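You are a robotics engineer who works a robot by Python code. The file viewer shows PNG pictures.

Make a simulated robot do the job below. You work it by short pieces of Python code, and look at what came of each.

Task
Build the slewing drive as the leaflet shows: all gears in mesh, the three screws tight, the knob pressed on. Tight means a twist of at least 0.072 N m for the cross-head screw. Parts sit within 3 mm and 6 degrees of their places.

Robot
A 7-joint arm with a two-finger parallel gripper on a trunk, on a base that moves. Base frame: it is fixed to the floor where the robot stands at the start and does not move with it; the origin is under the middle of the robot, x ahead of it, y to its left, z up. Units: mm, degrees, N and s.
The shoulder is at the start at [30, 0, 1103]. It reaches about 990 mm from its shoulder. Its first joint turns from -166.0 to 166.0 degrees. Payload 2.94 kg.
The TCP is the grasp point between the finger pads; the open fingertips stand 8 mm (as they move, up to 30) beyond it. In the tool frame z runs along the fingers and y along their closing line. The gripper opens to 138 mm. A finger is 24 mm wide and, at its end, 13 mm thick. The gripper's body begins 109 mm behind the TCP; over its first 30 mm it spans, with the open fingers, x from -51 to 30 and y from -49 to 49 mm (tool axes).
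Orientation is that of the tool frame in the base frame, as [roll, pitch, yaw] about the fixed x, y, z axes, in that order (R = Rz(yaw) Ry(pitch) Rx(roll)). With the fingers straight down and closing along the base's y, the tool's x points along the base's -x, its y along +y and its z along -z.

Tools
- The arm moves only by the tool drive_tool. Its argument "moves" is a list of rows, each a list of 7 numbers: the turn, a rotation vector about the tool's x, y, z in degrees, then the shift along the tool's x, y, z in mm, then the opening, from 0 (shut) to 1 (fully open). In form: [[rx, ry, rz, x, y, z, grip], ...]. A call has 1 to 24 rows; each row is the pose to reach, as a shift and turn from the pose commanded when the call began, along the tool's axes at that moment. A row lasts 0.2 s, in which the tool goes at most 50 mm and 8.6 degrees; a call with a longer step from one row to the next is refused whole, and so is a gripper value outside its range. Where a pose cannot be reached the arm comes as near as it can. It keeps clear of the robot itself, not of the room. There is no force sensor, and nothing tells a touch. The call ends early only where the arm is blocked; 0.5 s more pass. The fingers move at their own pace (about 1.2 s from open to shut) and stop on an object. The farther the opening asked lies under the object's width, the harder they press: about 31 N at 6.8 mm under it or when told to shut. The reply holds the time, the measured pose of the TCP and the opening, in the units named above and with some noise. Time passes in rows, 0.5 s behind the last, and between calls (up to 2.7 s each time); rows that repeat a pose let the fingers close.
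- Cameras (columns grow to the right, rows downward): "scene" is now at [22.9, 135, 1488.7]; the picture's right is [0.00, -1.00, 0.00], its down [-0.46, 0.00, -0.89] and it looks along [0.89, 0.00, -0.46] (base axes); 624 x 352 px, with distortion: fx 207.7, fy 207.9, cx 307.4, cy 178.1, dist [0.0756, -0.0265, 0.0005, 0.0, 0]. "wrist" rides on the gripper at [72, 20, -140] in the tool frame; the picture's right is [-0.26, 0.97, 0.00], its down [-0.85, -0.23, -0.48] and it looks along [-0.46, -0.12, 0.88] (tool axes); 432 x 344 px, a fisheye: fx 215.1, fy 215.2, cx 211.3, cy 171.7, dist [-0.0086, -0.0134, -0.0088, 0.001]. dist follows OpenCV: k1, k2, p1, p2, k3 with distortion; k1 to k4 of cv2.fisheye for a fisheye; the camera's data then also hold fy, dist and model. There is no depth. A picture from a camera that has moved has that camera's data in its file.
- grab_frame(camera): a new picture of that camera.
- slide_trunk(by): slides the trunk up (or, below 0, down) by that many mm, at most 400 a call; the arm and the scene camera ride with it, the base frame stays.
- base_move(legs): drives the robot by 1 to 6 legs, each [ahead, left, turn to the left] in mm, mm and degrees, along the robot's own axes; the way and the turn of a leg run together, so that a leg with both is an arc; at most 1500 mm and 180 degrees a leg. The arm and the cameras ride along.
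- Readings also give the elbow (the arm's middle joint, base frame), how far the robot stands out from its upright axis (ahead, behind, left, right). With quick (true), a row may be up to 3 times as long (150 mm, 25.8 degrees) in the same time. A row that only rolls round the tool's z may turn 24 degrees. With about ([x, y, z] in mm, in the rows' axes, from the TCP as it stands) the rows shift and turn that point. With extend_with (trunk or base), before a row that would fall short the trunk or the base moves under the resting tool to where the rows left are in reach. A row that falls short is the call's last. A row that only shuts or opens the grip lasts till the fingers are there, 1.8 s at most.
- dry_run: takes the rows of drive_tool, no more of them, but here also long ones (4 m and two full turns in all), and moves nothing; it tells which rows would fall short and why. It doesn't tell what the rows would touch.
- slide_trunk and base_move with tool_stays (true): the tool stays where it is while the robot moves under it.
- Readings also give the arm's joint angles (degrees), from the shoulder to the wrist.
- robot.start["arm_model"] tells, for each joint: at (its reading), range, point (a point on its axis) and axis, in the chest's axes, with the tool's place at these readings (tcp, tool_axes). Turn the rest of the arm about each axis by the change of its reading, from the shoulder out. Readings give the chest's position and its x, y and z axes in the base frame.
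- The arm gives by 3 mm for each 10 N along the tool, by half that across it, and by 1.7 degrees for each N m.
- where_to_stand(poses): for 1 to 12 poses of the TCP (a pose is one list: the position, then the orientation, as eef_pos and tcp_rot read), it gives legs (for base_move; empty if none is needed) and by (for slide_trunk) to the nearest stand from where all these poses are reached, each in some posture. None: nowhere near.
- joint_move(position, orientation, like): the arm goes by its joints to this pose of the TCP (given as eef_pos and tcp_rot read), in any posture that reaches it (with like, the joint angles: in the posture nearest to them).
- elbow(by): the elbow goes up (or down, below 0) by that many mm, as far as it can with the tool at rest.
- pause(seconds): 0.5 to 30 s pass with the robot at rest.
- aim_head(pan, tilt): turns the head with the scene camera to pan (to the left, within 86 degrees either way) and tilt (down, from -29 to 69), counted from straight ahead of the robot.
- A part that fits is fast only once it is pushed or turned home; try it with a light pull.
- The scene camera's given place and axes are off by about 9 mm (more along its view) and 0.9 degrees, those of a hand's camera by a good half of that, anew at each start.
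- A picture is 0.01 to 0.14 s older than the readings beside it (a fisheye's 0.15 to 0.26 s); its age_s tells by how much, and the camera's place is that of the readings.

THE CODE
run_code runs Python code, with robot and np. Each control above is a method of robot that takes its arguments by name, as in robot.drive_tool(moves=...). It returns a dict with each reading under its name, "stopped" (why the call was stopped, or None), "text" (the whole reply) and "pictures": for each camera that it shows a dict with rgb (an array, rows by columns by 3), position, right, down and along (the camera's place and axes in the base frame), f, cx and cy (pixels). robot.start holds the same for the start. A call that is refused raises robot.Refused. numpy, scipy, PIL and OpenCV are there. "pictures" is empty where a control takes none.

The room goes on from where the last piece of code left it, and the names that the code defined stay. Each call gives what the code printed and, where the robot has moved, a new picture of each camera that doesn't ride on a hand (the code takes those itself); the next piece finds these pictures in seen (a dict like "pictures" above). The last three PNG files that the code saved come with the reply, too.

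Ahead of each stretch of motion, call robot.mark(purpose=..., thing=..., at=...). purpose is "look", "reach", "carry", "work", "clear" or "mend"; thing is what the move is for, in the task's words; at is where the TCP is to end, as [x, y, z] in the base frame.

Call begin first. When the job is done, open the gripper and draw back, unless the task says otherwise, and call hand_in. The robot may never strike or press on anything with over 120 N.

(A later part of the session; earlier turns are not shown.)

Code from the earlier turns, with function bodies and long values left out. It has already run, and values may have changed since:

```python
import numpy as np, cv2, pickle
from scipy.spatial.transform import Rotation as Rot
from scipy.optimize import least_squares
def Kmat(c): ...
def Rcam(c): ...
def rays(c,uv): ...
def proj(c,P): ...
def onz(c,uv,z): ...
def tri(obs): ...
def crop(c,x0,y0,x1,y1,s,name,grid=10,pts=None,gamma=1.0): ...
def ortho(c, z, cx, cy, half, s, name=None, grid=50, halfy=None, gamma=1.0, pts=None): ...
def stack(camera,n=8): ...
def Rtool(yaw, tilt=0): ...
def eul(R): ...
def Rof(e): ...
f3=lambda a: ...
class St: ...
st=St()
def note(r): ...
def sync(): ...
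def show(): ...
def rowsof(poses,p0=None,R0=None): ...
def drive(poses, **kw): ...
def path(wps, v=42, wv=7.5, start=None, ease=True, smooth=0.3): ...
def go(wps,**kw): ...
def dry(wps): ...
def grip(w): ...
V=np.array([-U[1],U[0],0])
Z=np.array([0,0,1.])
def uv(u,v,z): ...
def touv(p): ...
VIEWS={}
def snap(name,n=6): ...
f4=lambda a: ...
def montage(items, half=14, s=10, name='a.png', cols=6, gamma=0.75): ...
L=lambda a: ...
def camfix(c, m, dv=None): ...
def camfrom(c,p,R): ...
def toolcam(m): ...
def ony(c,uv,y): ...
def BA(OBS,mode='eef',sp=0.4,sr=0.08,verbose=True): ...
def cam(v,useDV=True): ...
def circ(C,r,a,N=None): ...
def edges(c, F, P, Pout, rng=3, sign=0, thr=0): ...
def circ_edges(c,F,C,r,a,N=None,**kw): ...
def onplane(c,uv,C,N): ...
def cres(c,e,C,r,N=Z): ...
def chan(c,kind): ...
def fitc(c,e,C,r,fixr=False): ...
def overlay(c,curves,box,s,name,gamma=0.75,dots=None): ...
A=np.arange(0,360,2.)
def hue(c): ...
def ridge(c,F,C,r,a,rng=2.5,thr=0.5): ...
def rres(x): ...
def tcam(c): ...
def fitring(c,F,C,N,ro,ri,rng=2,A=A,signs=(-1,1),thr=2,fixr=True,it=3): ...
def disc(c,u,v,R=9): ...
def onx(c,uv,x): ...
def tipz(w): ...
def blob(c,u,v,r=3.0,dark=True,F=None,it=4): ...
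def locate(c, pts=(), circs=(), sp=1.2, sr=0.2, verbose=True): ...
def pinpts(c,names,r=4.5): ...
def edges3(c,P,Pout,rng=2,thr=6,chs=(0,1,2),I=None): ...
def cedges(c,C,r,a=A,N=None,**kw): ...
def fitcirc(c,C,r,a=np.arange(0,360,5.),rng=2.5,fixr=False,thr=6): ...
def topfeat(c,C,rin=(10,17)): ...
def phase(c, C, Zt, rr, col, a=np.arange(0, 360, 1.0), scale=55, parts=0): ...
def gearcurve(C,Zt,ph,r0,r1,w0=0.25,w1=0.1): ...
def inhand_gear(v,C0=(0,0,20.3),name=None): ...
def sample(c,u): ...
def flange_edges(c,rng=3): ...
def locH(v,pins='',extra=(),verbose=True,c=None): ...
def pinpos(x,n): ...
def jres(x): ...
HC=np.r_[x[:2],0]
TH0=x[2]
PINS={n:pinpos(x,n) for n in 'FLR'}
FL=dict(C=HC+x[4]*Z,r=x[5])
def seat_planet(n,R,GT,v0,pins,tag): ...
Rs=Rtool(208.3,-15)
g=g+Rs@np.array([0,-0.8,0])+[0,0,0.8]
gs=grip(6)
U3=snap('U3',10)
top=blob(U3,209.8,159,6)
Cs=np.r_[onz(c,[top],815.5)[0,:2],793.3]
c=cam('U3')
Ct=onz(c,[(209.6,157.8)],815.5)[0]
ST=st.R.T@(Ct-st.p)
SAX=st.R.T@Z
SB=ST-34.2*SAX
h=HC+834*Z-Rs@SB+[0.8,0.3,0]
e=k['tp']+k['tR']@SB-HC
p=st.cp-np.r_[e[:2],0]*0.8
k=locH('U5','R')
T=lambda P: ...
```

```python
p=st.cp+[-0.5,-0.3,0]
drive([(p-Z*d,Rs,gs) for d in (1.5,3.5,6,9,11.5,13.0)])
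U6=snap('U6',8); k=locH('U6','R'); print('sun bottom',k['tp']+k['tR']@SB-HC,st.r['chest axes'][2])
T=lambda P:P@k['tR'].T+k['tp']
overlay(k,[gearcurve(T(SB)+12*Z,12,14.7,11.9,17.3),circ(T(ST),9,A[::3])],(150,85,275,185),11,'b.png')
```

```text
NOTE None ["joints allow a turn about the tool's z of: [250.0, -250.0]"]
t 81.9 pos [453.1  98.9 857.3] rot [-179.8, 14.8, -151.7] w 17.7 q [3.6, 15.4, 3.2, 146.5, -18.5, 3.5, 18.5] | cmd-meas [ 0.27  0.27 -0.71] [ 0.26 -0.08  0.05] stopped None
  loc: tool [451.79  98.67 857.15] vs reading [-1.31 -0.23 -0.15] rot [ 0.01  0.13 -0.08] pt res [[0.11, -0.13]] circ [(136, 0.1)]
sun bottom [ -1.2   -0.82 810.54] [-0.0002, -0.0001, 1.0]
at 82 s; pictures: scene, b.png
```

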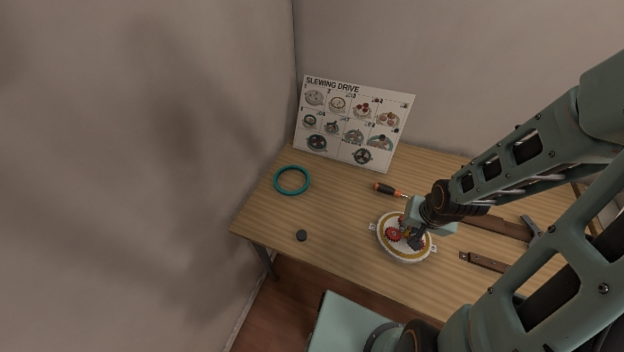

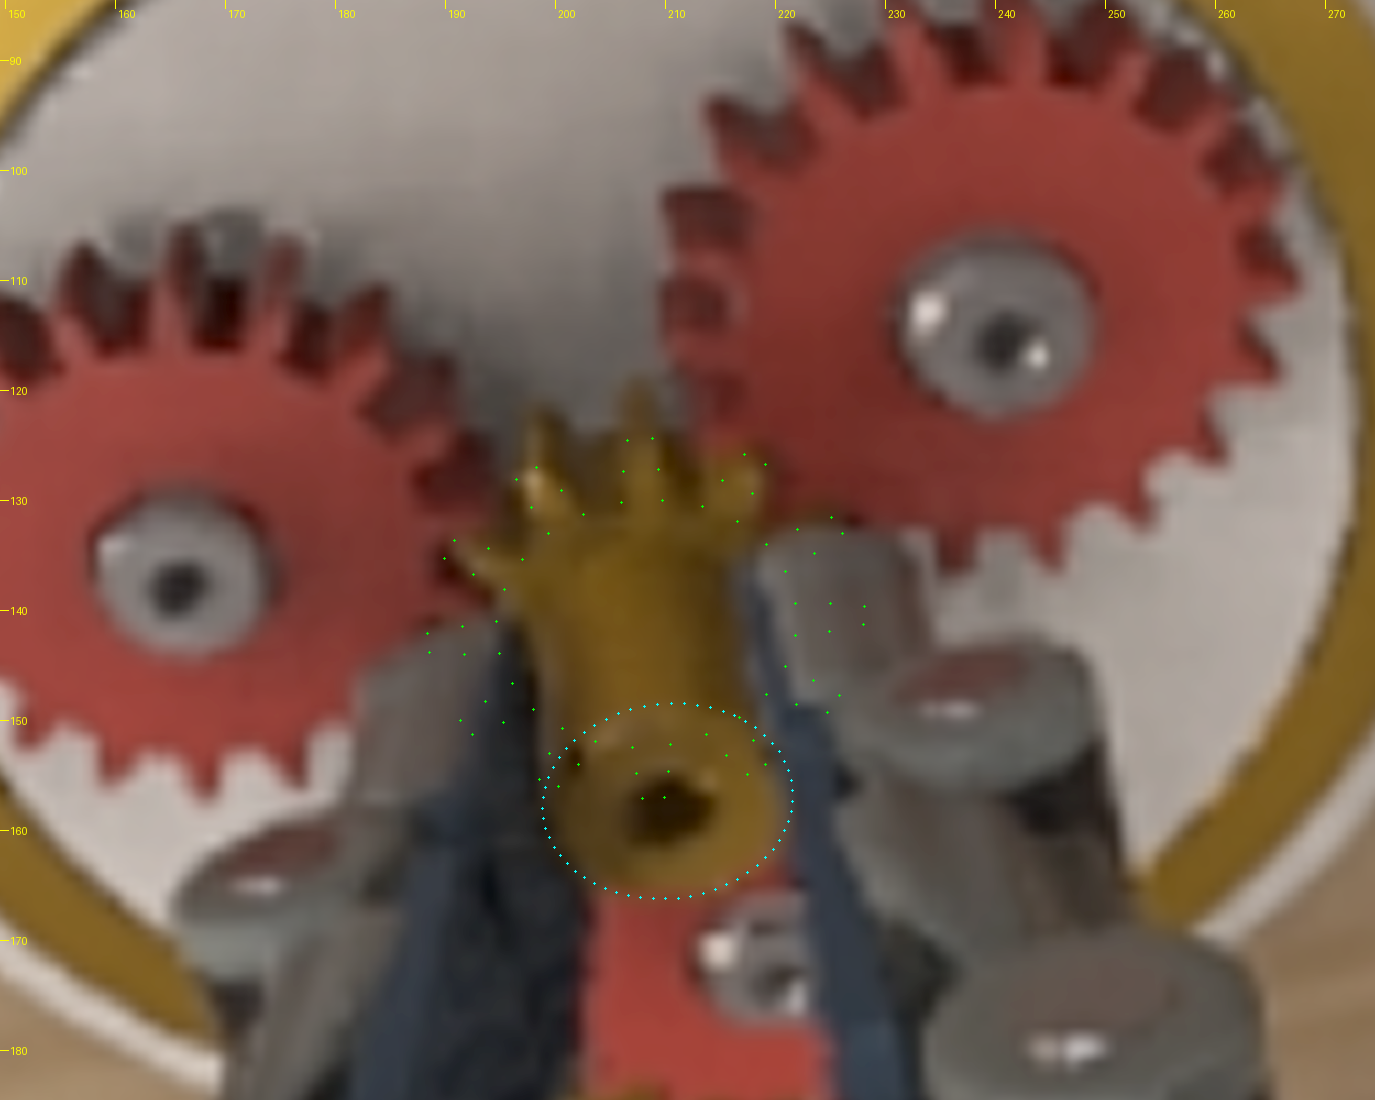

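```python
p=st.cp+[0,0,0.8]
robot.mark(purpose='clear',thing='sun gear',at=(p+[0,0,35]).tolist())
drive([(p,Rs,grip(25))])
Rt=Rtool(209.2,0)
go([(p+[0,0,20],Rs,grip(26)),(p+[2,10,42],Rtool(208.6,-9),grip(36))],v=16,wv=5,ease=False)
U7=snap('U7',8); k=locH('U7','')
c=cam('G6'); Ct,rt,q=fitcirc(c,[315,512,793.3],75,a=np.arange(0,360,2.),rng=6,thr=8); print(Ct,rt,q)
t0=Ct-66*V; t0[2]=856
robot.mark(purpose='reach',thing='ring gear',at=[t0[0],t0[1],813.5])
go([(t0+[10,-30,26],Rt,grip(34)),(t0,Rt,grip(34))],v=40)
T1=snap('T1',10)
overlay(k,[gearcurve(HC+821.9*Z,12,15.06,11.9,17.3)]+[gearcurve(PINS[n]-2.2*Z,18,10.06,19.4,24.3) for n in 'FLR'],(130,30,300,190),8.5,'a.png',gamma=0.8)
crop(T1,0,0,432,344,3.5,'b.png',grid=50,gamma=0.8)
```

```text
NOTE None ["joints allow a turn about the tool's z of: [250.0, -250.0]"]
t 82.5 pos [452.7  98.4 857.1] rot [-179.8, 14.8, -151.7] w 24.6 q [3.8, 15.4, 3.3, 146.5, -18.5, 3.5, 18.4] | cmd-meas [0.67 0.77 0.29] [ 0.26 -0.08  0.05] stopped None
NOTE None ["joints allow a turn about the tool's z of: [230.0, -240.0]"]
t 83.6 pos [455.4 108.9 900.4] rot [-179.8, 8.7, -151.4] w 35.7 q [14.9, 10.7, 16.7, 139.2, -9.3, 22.2, 10.1] | cmd-meas [-0.03  0.27 -1.01] [ 0.32 -0.17  0.03] stopped None
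  loc: tool [455.5  108.73 899.19] vs reading [ 0.1  -0.17 -1.21] rot [ 0.06 -0.03 -0.01] pt res [] circ [(175, 0.11)]
[310.02 514.81 793.3 ] 74.5686136986548 0.1338810680990627
NOTE None ["joints allow a turn about the tool's z of: [170.0, -250.0]"]
t 86.2 pos [341.6 457.4 855. ] rot [-179.8, 0.0, -151.0] w 34.1 q [-28.2, 45.2, 18.6, 89.4, -17.8, 48.5, 53.7] | cmd-meas [ 0.62 -0.2   1.  ] [0.17 0.1  0.2 ] stopped None
at 86 s; pictures: scene, a.png, b.png
```

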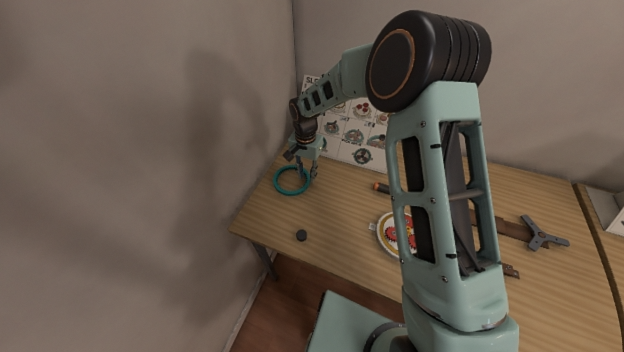

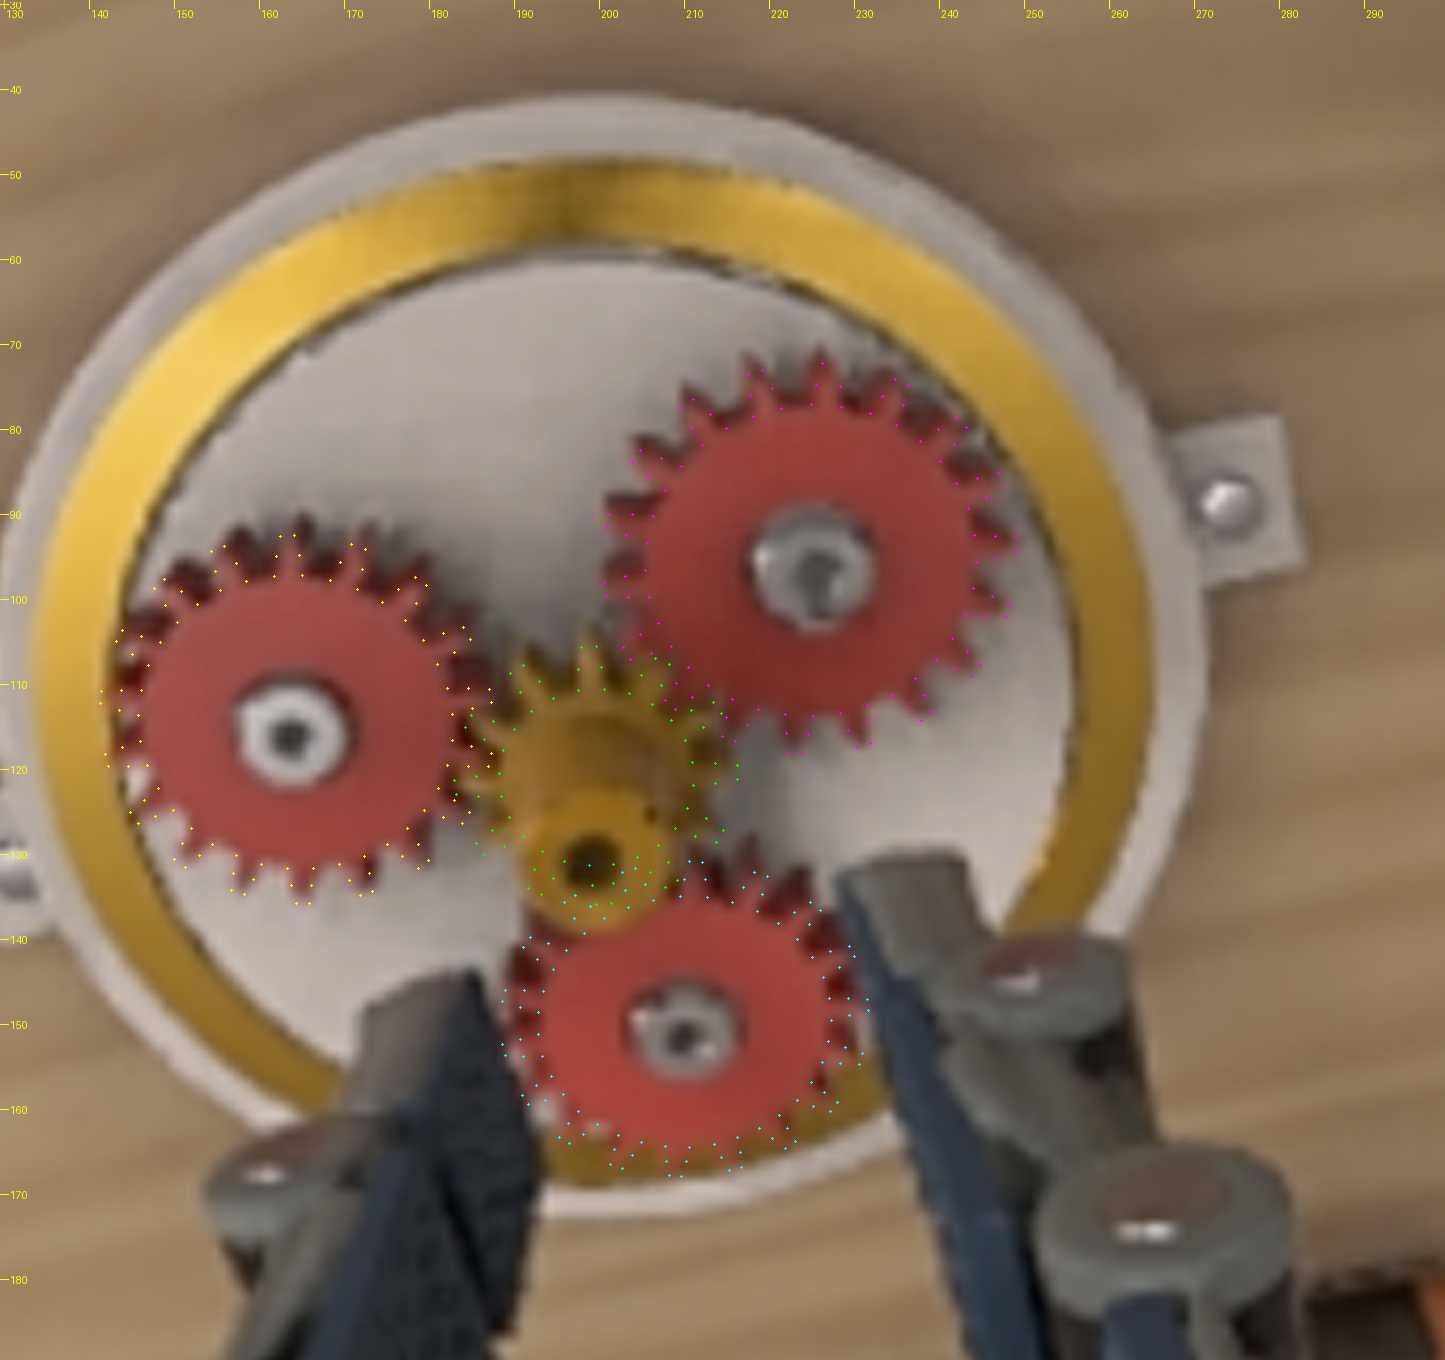

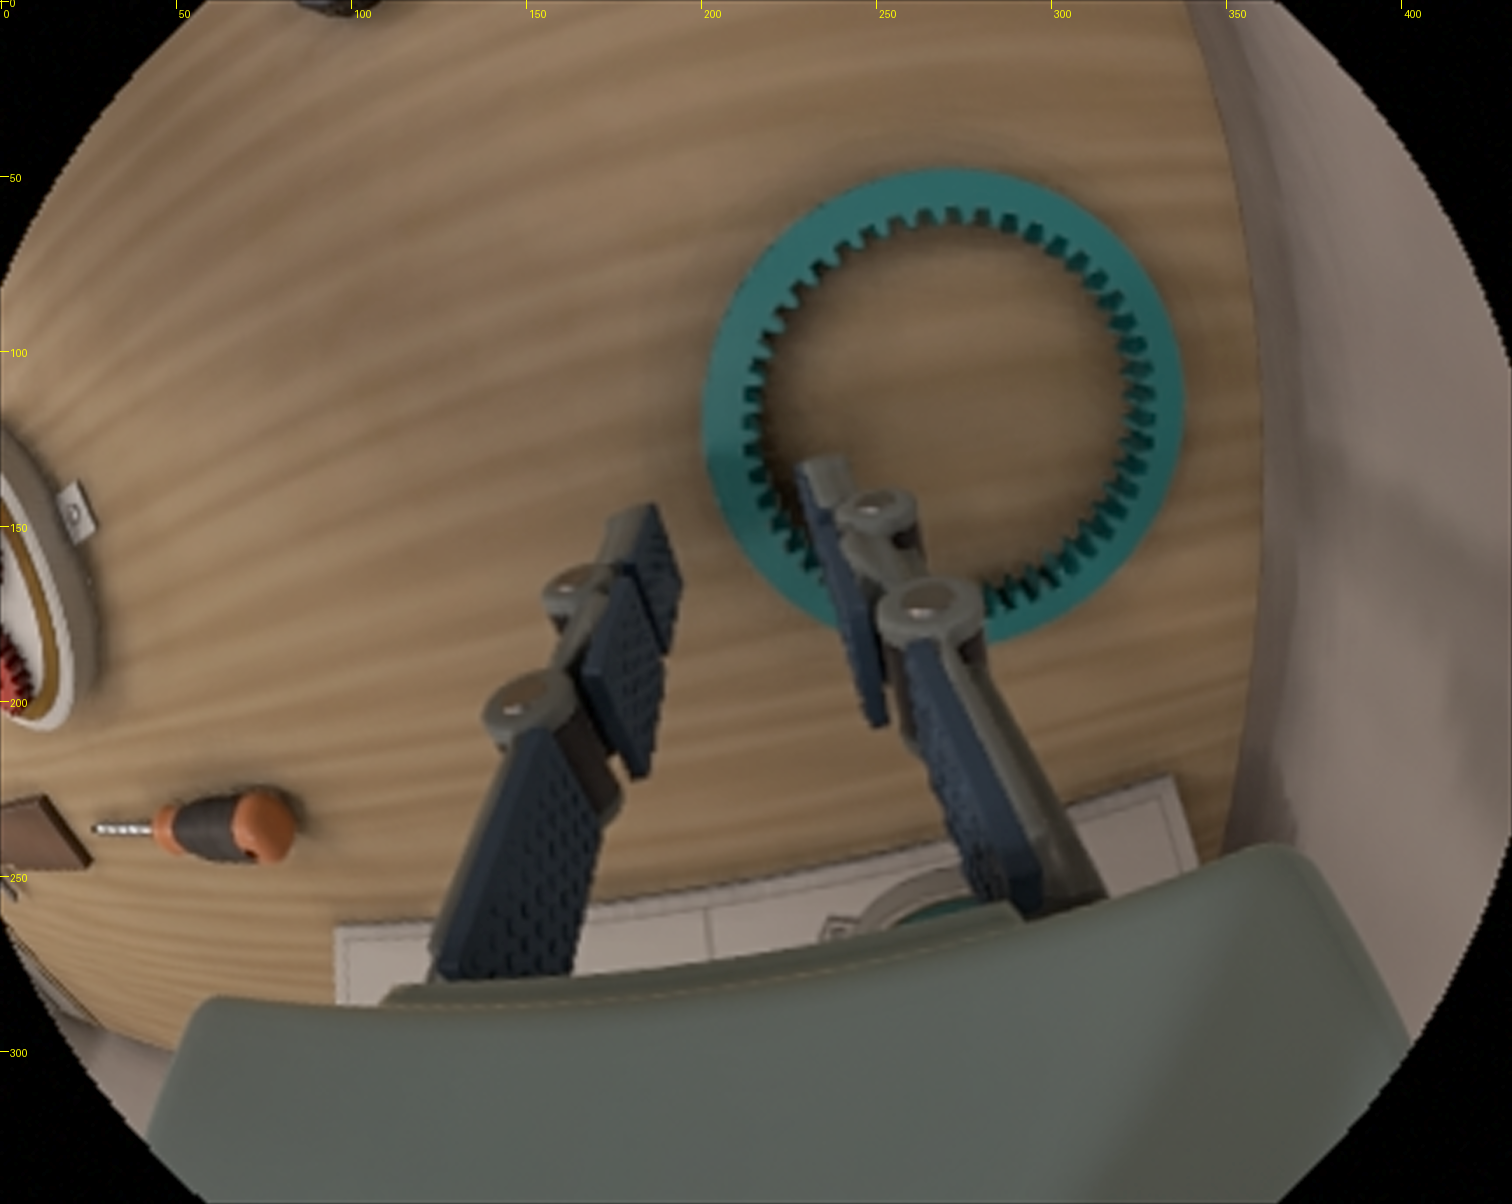

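```python
def teal_edges(c,C,r,N=None,rng=2.5):
    e=circ_edges(c,chan(c,'teal'),C,r,np.arange(0,360,1.5),N,rng=rng,sign=-1,thr=5)
    P=onplane(c,e,C,Z if N is None else N); D=P-C; D/=np.linalg.norm(D,axis=1)[:,None]
    co=sample(c,proj(c,P+2.5*D)); ci=sample(c,proj(c,P-2.5*D))
    return e[(((c['position']-P)*D).sum(1)<0)&(co[:,0]>co[:,1])&(ci[:,1]>ci[:,0]+15)]
for z in (791,793.3,796,799):
    for v in('G6','T1'):
        c=cam(v); C=np.array([310,514.8,z]); r_=74.6
        for it in range(3): e=teal_edges(c,C,r_); C,r_,q=fitc(c,e,C,r_)
        print(z,v,C,round(r_,2),round(q,2),len(e))
c=cam('T1'); C=np.array([310,514.8,793.3]); r_=74.6
for it in range(3): e=teal_edges(c,C,r_); C,r_,q=fitc(c,e,C,r_)
col=topfeat(c,C,(66,71)); aa=np.arange(0,360,.25)
for Zt in (47,48,49): ph=phase(c,C,Zt,(60,61,62),col,a=aa,scale=35,parts=8); print(Zt,ph)
ph=phase(c,C,48,(60,61,62),col,a=aa,scale=35)
overlay(c,[circ(C,r_,A),gearcurve(C,48,ph,63.1,57.8),circ(C-12*Z,57.8,ph+np.arange(48)*7.5)],(190,40,350,195),9.5,'a.png')
TC_,TPH=C.copy(),ph
```

```text
791 G6 [309.78 515.66 791.  ] 75.36 0.1 117
791 T1 [310.5  517.64 791.  ] 75.33 0.1 174
793.3 G6 [310.06 514.78 793.3 ] 74.49 0.1 116
793.3 T1 [310.07 516.77 793.3 ] 74.48 0.1 174
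796 G6 [310.38 513.73 796.  ] 73.49 0.1 116
796 T1 [309.57 515.77 796.  ] 73.49 0.1 174
799 G6 [310.75 512.58 799.  ] 72.36 0.11 116
799 T1 [309.02 514.64 799.  ] 72.38 0.1 174
   parts [(np.float64(1.0), np.float64(0.29)), (np.float64(0.3), np.float64(0.68)), (np.float64(-0.4), np.float64(0.62)), (np.float64(-1.4), np.float64(0.7)), (np.float64(-2.3), np.float64(0.64)), (np.float64(-3.4), np.float64(0.61)), (np.float64(3.2), np.float64(0.5)), (np.float64(2.6), np.float64(0.27))]
47 -1.3552081272879317
   parts [(np.float64(1.7), np.float64(0.3)), (np.float64(1.7), np.float64(0.69)), (np.float64(1.9), np.float64(0.63)), (np.float64(1.9), np.float64(0.71)), (np.float64(1.9), np.float64(0.64)), (np.float64(1.8), np.float64(0.64)), (np.float64(1.6), np.float64(0.5)), (np.float64(1.8), np.float64(0.27))]
48 1.816711746489666
   parts [(np.float64(2.3), np.float64(0.3)), (np.float64(3.1), np.float64(0.66)), (np.float64(-3.2), np.float64(0.61)), (np.float64(-2.3), np.float64(0.69)), (np.float64(-1.3), np.float64(0.61)), (np.float64(-0.5), np.float64(0.63)), (np.float64(0.1), np.float64(0.48)), (np.float64(1.0), np.float64(0.26))]
49 -1.8775348215371952
at 86 s; pictures: a.png
```

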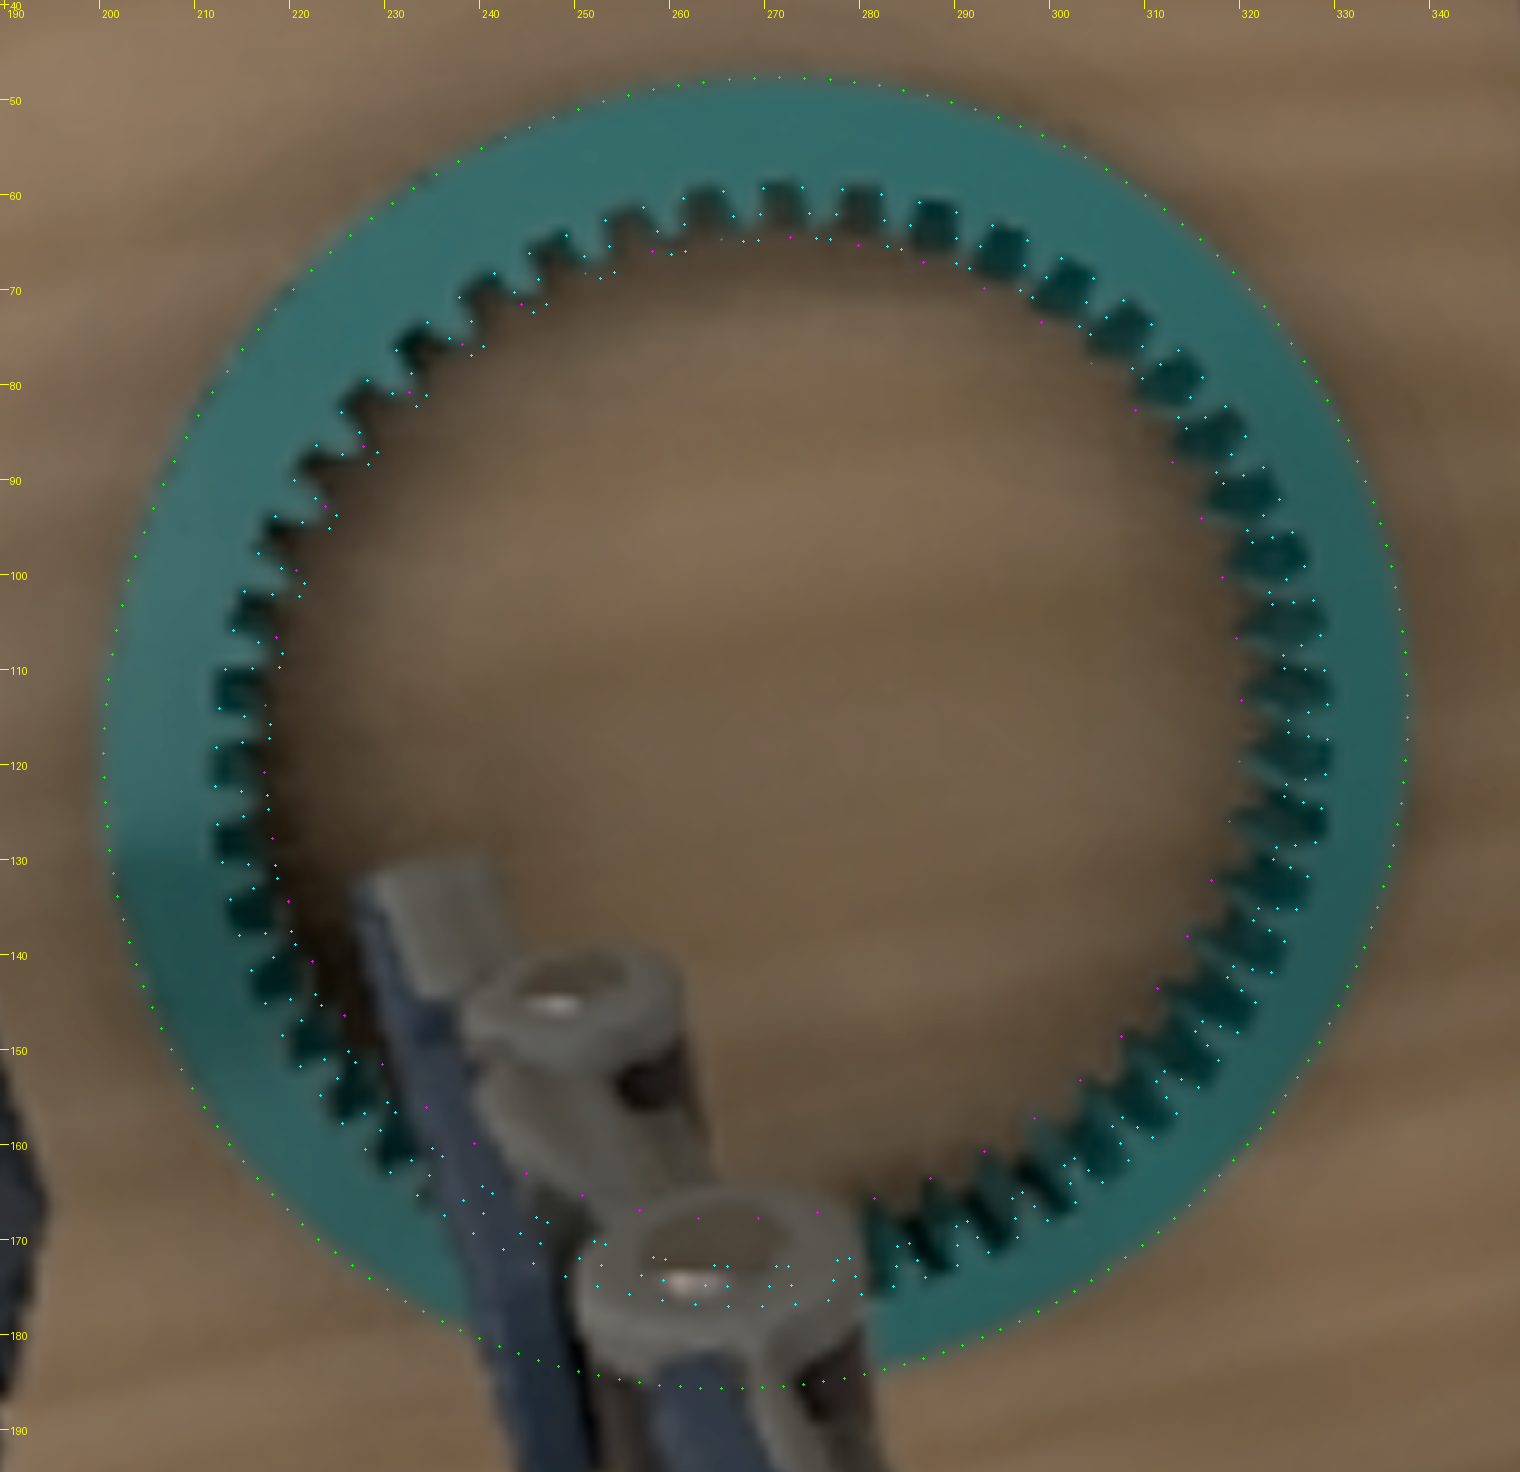

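```python
Rt=Rtool(208.07,0)
g=TC_-65.9*Rt[:,1]+(st.cp-st.p)*0.5; g[2]=813.9
go([(g,Rt,grip(30))],v=16)
gt=grip(4)
drive([(g,Rt,gt)])
def inhand_teal(v,C,N=(0,0,1.),name=None):
    c=tcam(VIEWS[v]); C=np.array(C,float); N=np.array(N,float); I=c['rgb'].astype(float)
    for it in range(4):
        e=circ_edges(c,chan(c,'teal'),C,74.5,np.arange(0,360,1.5),N,rng=3 if it==0 else 1.5,sign=-1,thr=4)
        P=onplane(c,e,C,N/np.linalg.norm(N)); D=P-C; D/=np.linalg.norm(D,axis=1)[:,None]
        co=sample(c,proj(c,P+2.5*D)); ci=sample(c,proj(c,P-2.5*D))
        e=e[(((c['position']-P)*D).sum(1)<2)&(co[:,0]>co[:,1]-2)&(ci[:,1]>ci[:,0]+12)]
        S=least_squares(lambda x:np.r_[cres(c,e,x[:3],74.5,np.r_[x[3:],1])/0.3,x[3:]/0.02],np.r_[C,N[:2]],loss='cauchy',f_scale=1.2); C=S.x[:3]; N=np.r_[S.x[3:],1]
    col=topfeat(c,C,(66,71)); ph=phase(c,C,48,(60.5,61.3,62),col,a=np.arange(0,360,.25),scale=35,parts=8)
    print('teal in hand',C,'tilt',np.degrees(N[:2]),'n',len(e),'phase',round(ph,2))
    if name: overlay(c,[circ(C,74.5,A,N),gearcurve(C,48,ph,63.1,58.3)],(180,25,380,225),7.5,name)
    return C,N,ph
T2=snap('T2',8); TT,TN,tph=inhand_teal('T2',(0,65.9,20.3))
robot.mark(purpose='carry',thing='ring gear',at=[513,68,842])
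go([(g+[0,0,12],Rt,gt)],v=7)
T3=snap('T3',8); TT,TN,tph=inhand_teal('T3',TT,TN,'a.png')
```

```text
NOTE None ["joints allow a turn about the tool's z of: [170.0, -260.0]"]
t 87.5 pos [342.  458.1 813.9] rot [-179.9, -0.1, -152.0] w 30.8 q [-29.6, 49.4, 16.9, 89.1, -18.5, 44.4, 55.4] | cmd-meas [-0.61  0.42  0.  ] [ 0.14 -0.04  0.07] stopped None
NOTE None ["joints allow a turn about the tool's z of: [170.0, -260.0]"]
t 88.3 pos [342. 458. 814.] rot [-179.9, 0.0, -152.0] w 17.2 q [-29.6, 49.4, 16.9, 89.2, -18.5, 44.3, 55.3] | cmd-meas [-0.61  0.52 -0.1 ] [0.09 0.05 0.07] stopped None
   parts [(np.float64(-3.3), np.float64(0.71)), (np.float64(-3.1), np.float64(0.7)), (np.float64(-3.4), np.float64(0.61)), (np.float64(-3.7), np.float64(0.68)), (np.float64(-3.7), np.float64(0.37)), (np.float64(-1.9), np.float64(0.04)), (np.float64(-3.4), np.float64(0.55)), (np.float64(-3.4), np.float64(0.66))]
teal in hand [-0.25 65.52 20.21] tilt [-0.16  0.88] n 174 phase -3.41
NOTE None ["joints allow a turn about the tool's z of: [170.0, -250.0]"]
t 89.1 pos [340.5 458.5 825.1] rot [-179.7, -0.1, -152.0] w 16.7 q [-29.5, 48.1, 17.2, 89.2, -18.1, 45.7, 55.1] | cmd-meas [0.89 0.02 0.8 ] [0.31 0.05 0.07] stopped None
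   parts [(np.float64(-2.9), np.float64(0.72)), (np.float64(-2.9), np.float64(0.67)), (np.float64(-3.1), np.float64(0.61)), (np.float64(-3.2), np.float64(0.65)), (np.float64(-3.4), np.float64(0.38)), (np.float64(-1.6), np.float64(0.03)), (np.float64(-3.1), np.float64(0.54)), (np.float64(-3.0), np.float64(0.63))]
teal in hand [-0.6  65.64 20.39] tilt [-0.27  0.72] n 171 phase -3.06
at 89 s; pictures: scene, a.png
```

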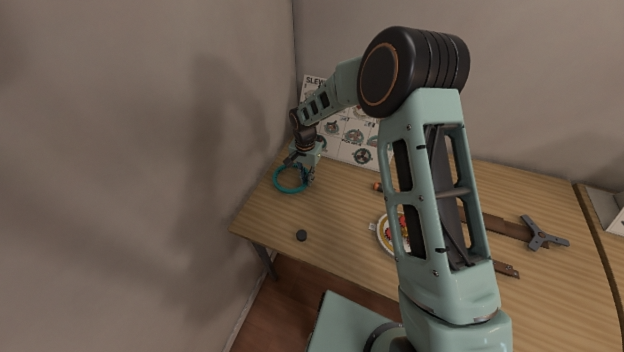

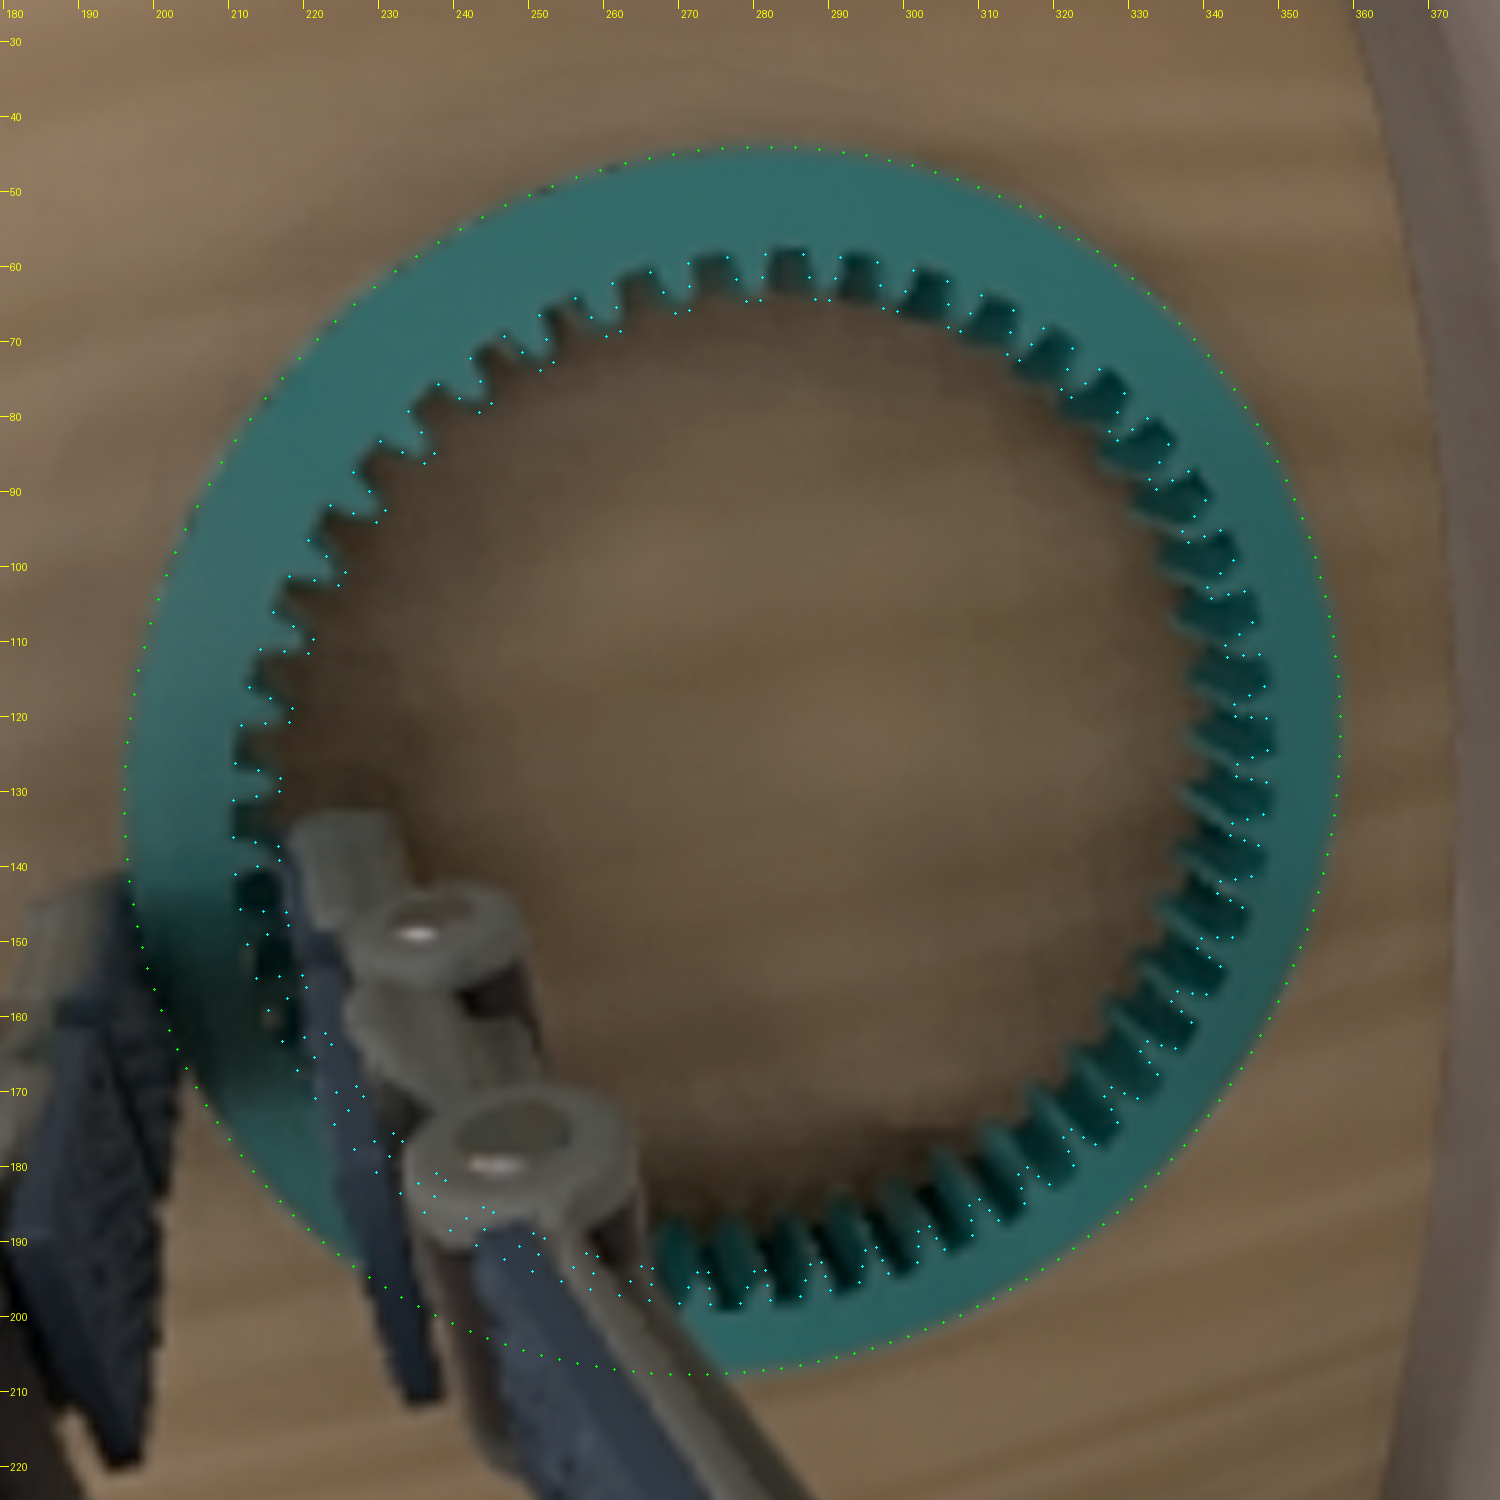

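```python
Rr=Rtool(240.75,0)
h=HC-Rr@TT; h[2]=858.6; h[:2]+=[0.7,0.3]; print(h)
go([(g+[6,-16,72],Rt,gt),(h+[-8,22,40],Rr,gt),(h+[0,0,24],Rr,gt),(h,Rr,gt)],v=28,wv=5,smooth=0.2)
T4=snap('T4',10); TT,TN,tph=inhand_teal('T4',TT,TN)
c=cam('T4',False)
k=locate(c,pinpts(c,'FL'))
overlay(k,[circ(FL['C'],FL['r'],A)]+[gearcurve(PINS[n]-2.2*Z,18,10.06,19.4,24.3) for n in 'FLR']+[circ(P,6.3,A[::5]) for P in PINS.values()],(180,25,380,225),7.5,'a.png',gamma=0.85)
```

```text
[513.67  68.7  858.6 ]
NOTE None ["joints allow a turn about the tool's z of: [270.0, -190.0]"]
t 93.7 pos [513.5  68.6 856.9] rot [-179.9, -0.3, -119.3] w 16.7 q [29.3, 26.2, 23.2, 126.0, -19.8, 31.3, -22.8] | cmd-meas [0.17 0.1  1.7 ] [ 0.31 -0.06  0.05] stopped None
   parts [(np.float64(-2.3), np.float64(0.66)), (np.float64(-2.5), np.float64(0.74)), (np.float64(-2.5), np.float64(0.68)), (np.float64(-2.7), np.float64(0.47)), (np.float64(-2.7), np.float64(0.24)), (np.float64(-1.6), np.float64(0.03)), (np.float64(-2.5), np.float64(0.37)), (np.float64(-2.3), np.float64(0.41))]
teal in hand [-1.32 66.04 20.75] tilt [-0.38  0.19] n 170 phase -2.46
  loc: tool [513.52  67.94 856.47] vs reading [ 0.02 -0.66 -0.43] rot [-0.07 -0.05  0.08] pt res [[0.05, 0.05], [-0.06, -0.06]] circ []
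at 94 s; pictures: scene, a.png
```

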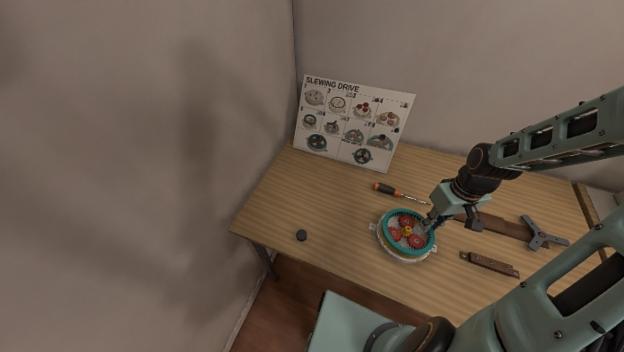

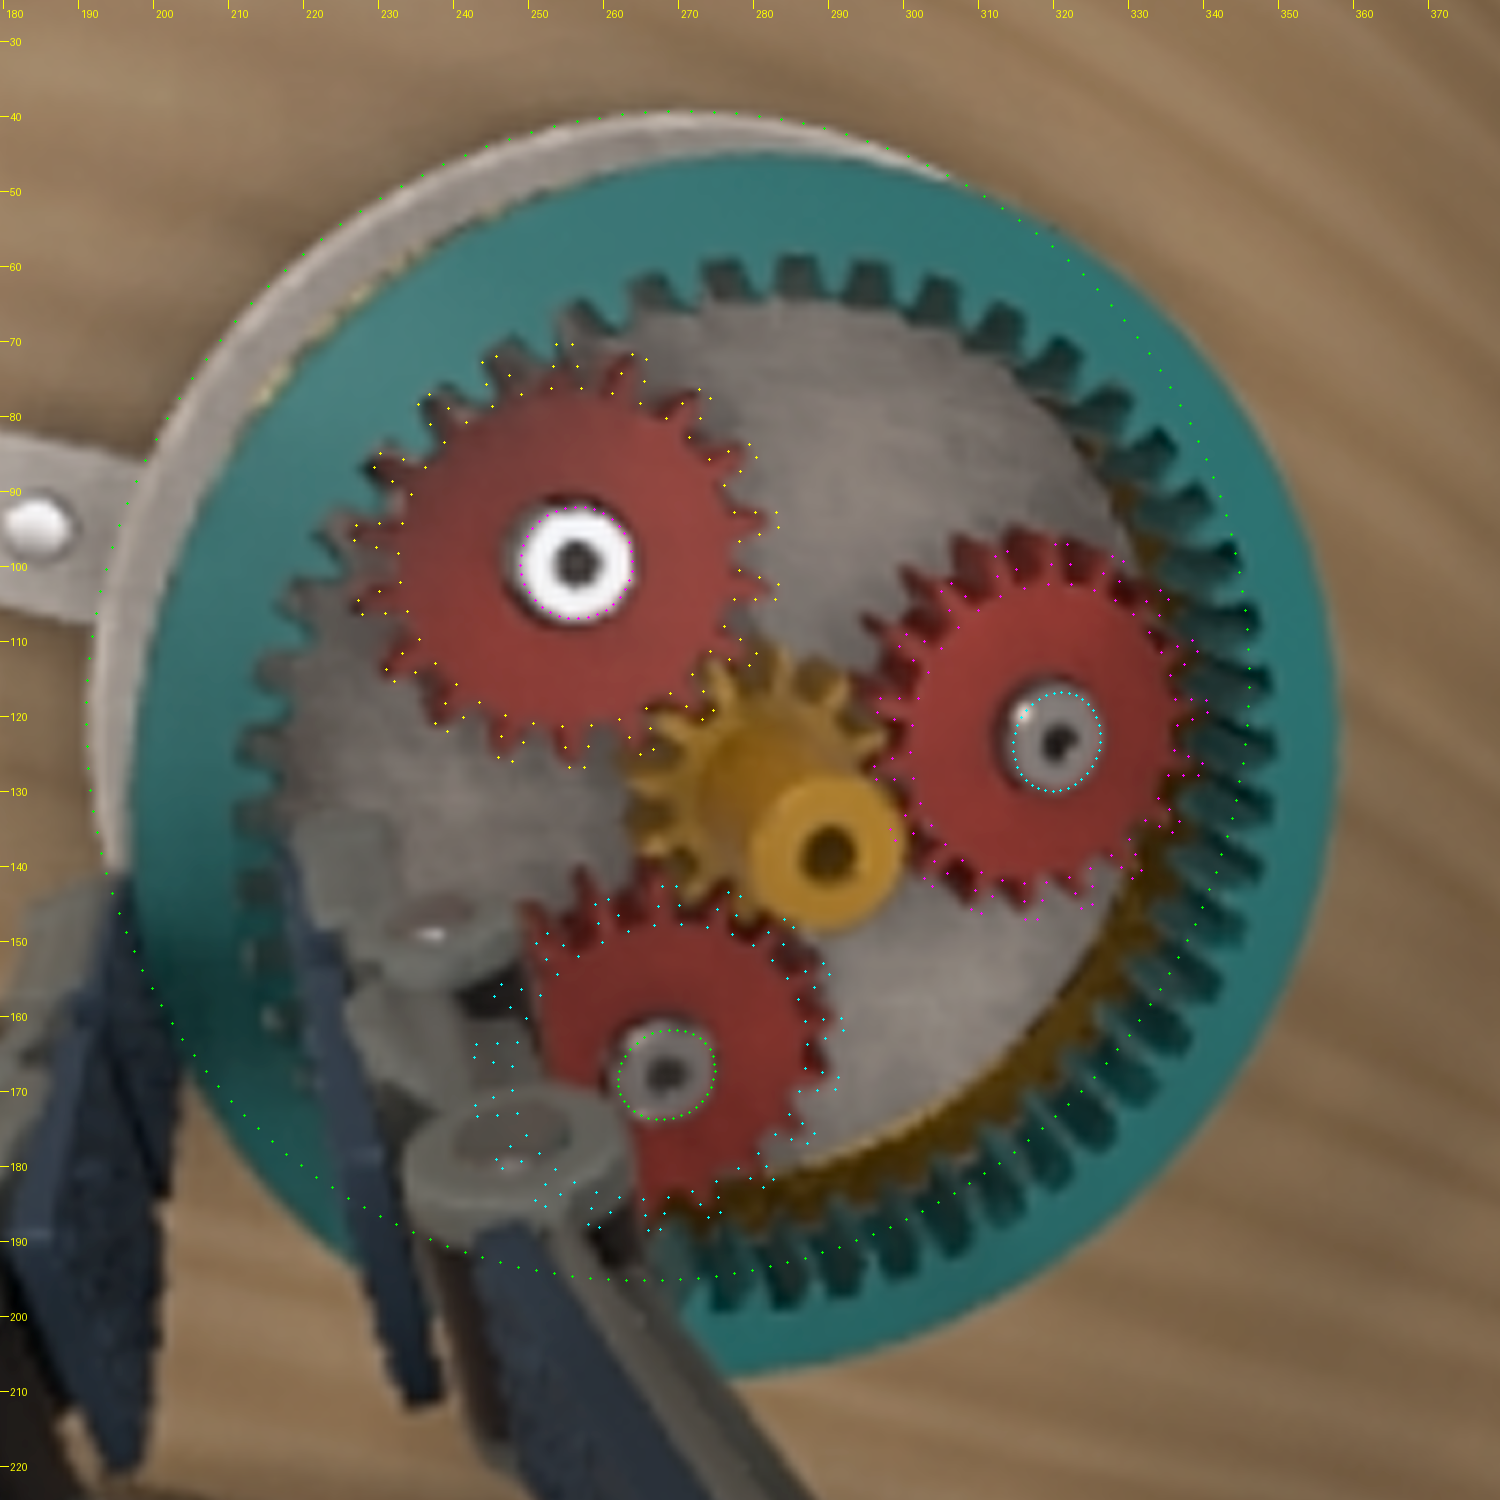

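```python
def teal_state(v,TT,TN):
    TT,TN,tph=inhand_teal(v,TT,TN)
    c=cam(v,False); pts=pinpts(c,'FLR'); k=locate(c,pts,verbose=False)
    e=flange_edges(k,1.5); k=locate(c,pinpts(k,'FLR'),[(FL['C'],FL['r'],e,0.5)])
    Cw=k['tp']+k['tR']@TT; x=k['tR'][:,0]; yaw=np.degrees(np.arctan2(x[1],x[0]))
    phw=(yaw-tph)%7.5; Nw=-k['tR']@TN
    pl={n:phase(k,PINS[n]-2.2*Z,18,(21,22,23),topfeat(k,PINS[n]-2.2*Z))%20 for n in 'FLR'}
    want=(TH0+3.75+np.mean([(a-10.06) for a in pl.values()])*18/48)%7.5
    print('centre',Cw-HC,'phase',round(phw,2),'want',round(want,2),'planets',{n:round(a,1) for n,a in pl.items()},'tilt',np.degrees(Nw[:2]),'chest',st.r['chest axes'][2])
    return TT,TN,Cw-HC,want-phw,k
TT,TN,e,dph,k=teal_state('T4',TT,TN)
```

```text
parts [(np.float64(-2.3), np.float64(0.65)), (np.float64(-2.5), np.float64(0.74)), (np.float64(-2.5), np.float64(0.68)), (np.float64(-2.7), np.float64(0.47)), (np.float64(-2.7), np.float64(0.24)), (np.float64(-1.6), np.float64(0.03)), (np.float64(-2.4), np.float64(0.37)), (np.float64(-2.3), np.float64(0.41))]
teal in hand [-1.33 66.04 20.75] tilt [-0.38  0.19] n 170 phase -2.46
  loc: tool [513.52  67.7  856.93] vs reading [ 0.02 -0.9   0.03] rot [-0.11 -0.11  0.06] pt res [[0.14, -0.01], [-0.06, -0.01], [0.08, -0.0]] circ [(69, 0.09)]
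centre [  0.56  -0.03 835.89] phase 3.22 want 3.92 planets {'F': np.float64(11.0), 'L': np.float64(10.3), 'R': np.float64(9.8)} tilt [-0.07 -0.01] chest [0.0, 0.0, 1.0]
at 94 s; pictures: none, as the robot has not moved
```

```python
def about(p,R,C,deg,shift=np.zeros(3)):
    Q=Rot.from_euler('z',deg,degrees=True).as_matrix(); return C+Q@(p-C)+shift,Q@R
p,Rr=about(st.cp,st.cR,st.cp+st.cR@TT,dph,-np.r_[e[:2],0])
drive([(p+0.3*Z,Rr,gt),(p,Rr,gt),(p-1.5*Z,Rr,gt),(p-3*Z,Rr,gt),(p-5*Z,Rr,gt)])
T5=snap('T5',8); TT,TN,e,dph,k=teal_state('T5',TT,TN)
crop(T5,180,25,380,225,7.5,'a.png',gamma=0.8)
```

```text
NOTE None ["joints allow a turn about the tool's z of: [270.0, -190.0]"]
t 94.9 pos [513.3  69.9 853.1] rot [-180.0, -0.1, -118.8] w 16.7 q [28.7, 26.8, 22.7, 126.0, -20.4, 30.6, -22.6] | cmd-meas [ 0.21 -0.48  0.5 ] [ 0.09 -0.05  0.25] stopped None
   parts [(np.float64(-2.2), np.float64(0.65)), (np.float64(-2.4), np.float64(0.74)), (np.float64(-2.5), np.float64(0.65)), (np.float64(-2.7), np.float64(0.5)), (np.float64(-2.8), np.float64(0.24)), (np.float64(-1.7), np.float64(0.04)), (np.float64(-2.4), np.float64(0.37)), (np.float64(-2.3), np.float64(0.43))]
teal in hand [-1.36 66.01 20.82] tilt [-0.43  0.26] n 170 phase -2.44
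  loc: tool [513.19  68.49 853.72] vs reading [-0.11 -1.41  0.62] rot [ 0.    0.   -0.02] pt res [[0.02, 0.19], [-0.05, 0.05], [-0.06, -0.16]] circ [(69, 0.1)]
centre [ -0.     0.47 832.9 ] phase 3.61 want 3.95 planets {'F': np.float64(11.2), 'L': np.float64(10.3), 'R': np.float64(9.8)} tilt [ 0.07 -0.42] chest [0.0001, 0.0001, 1.0]
at 95 s; pictures: scene, a.png
```

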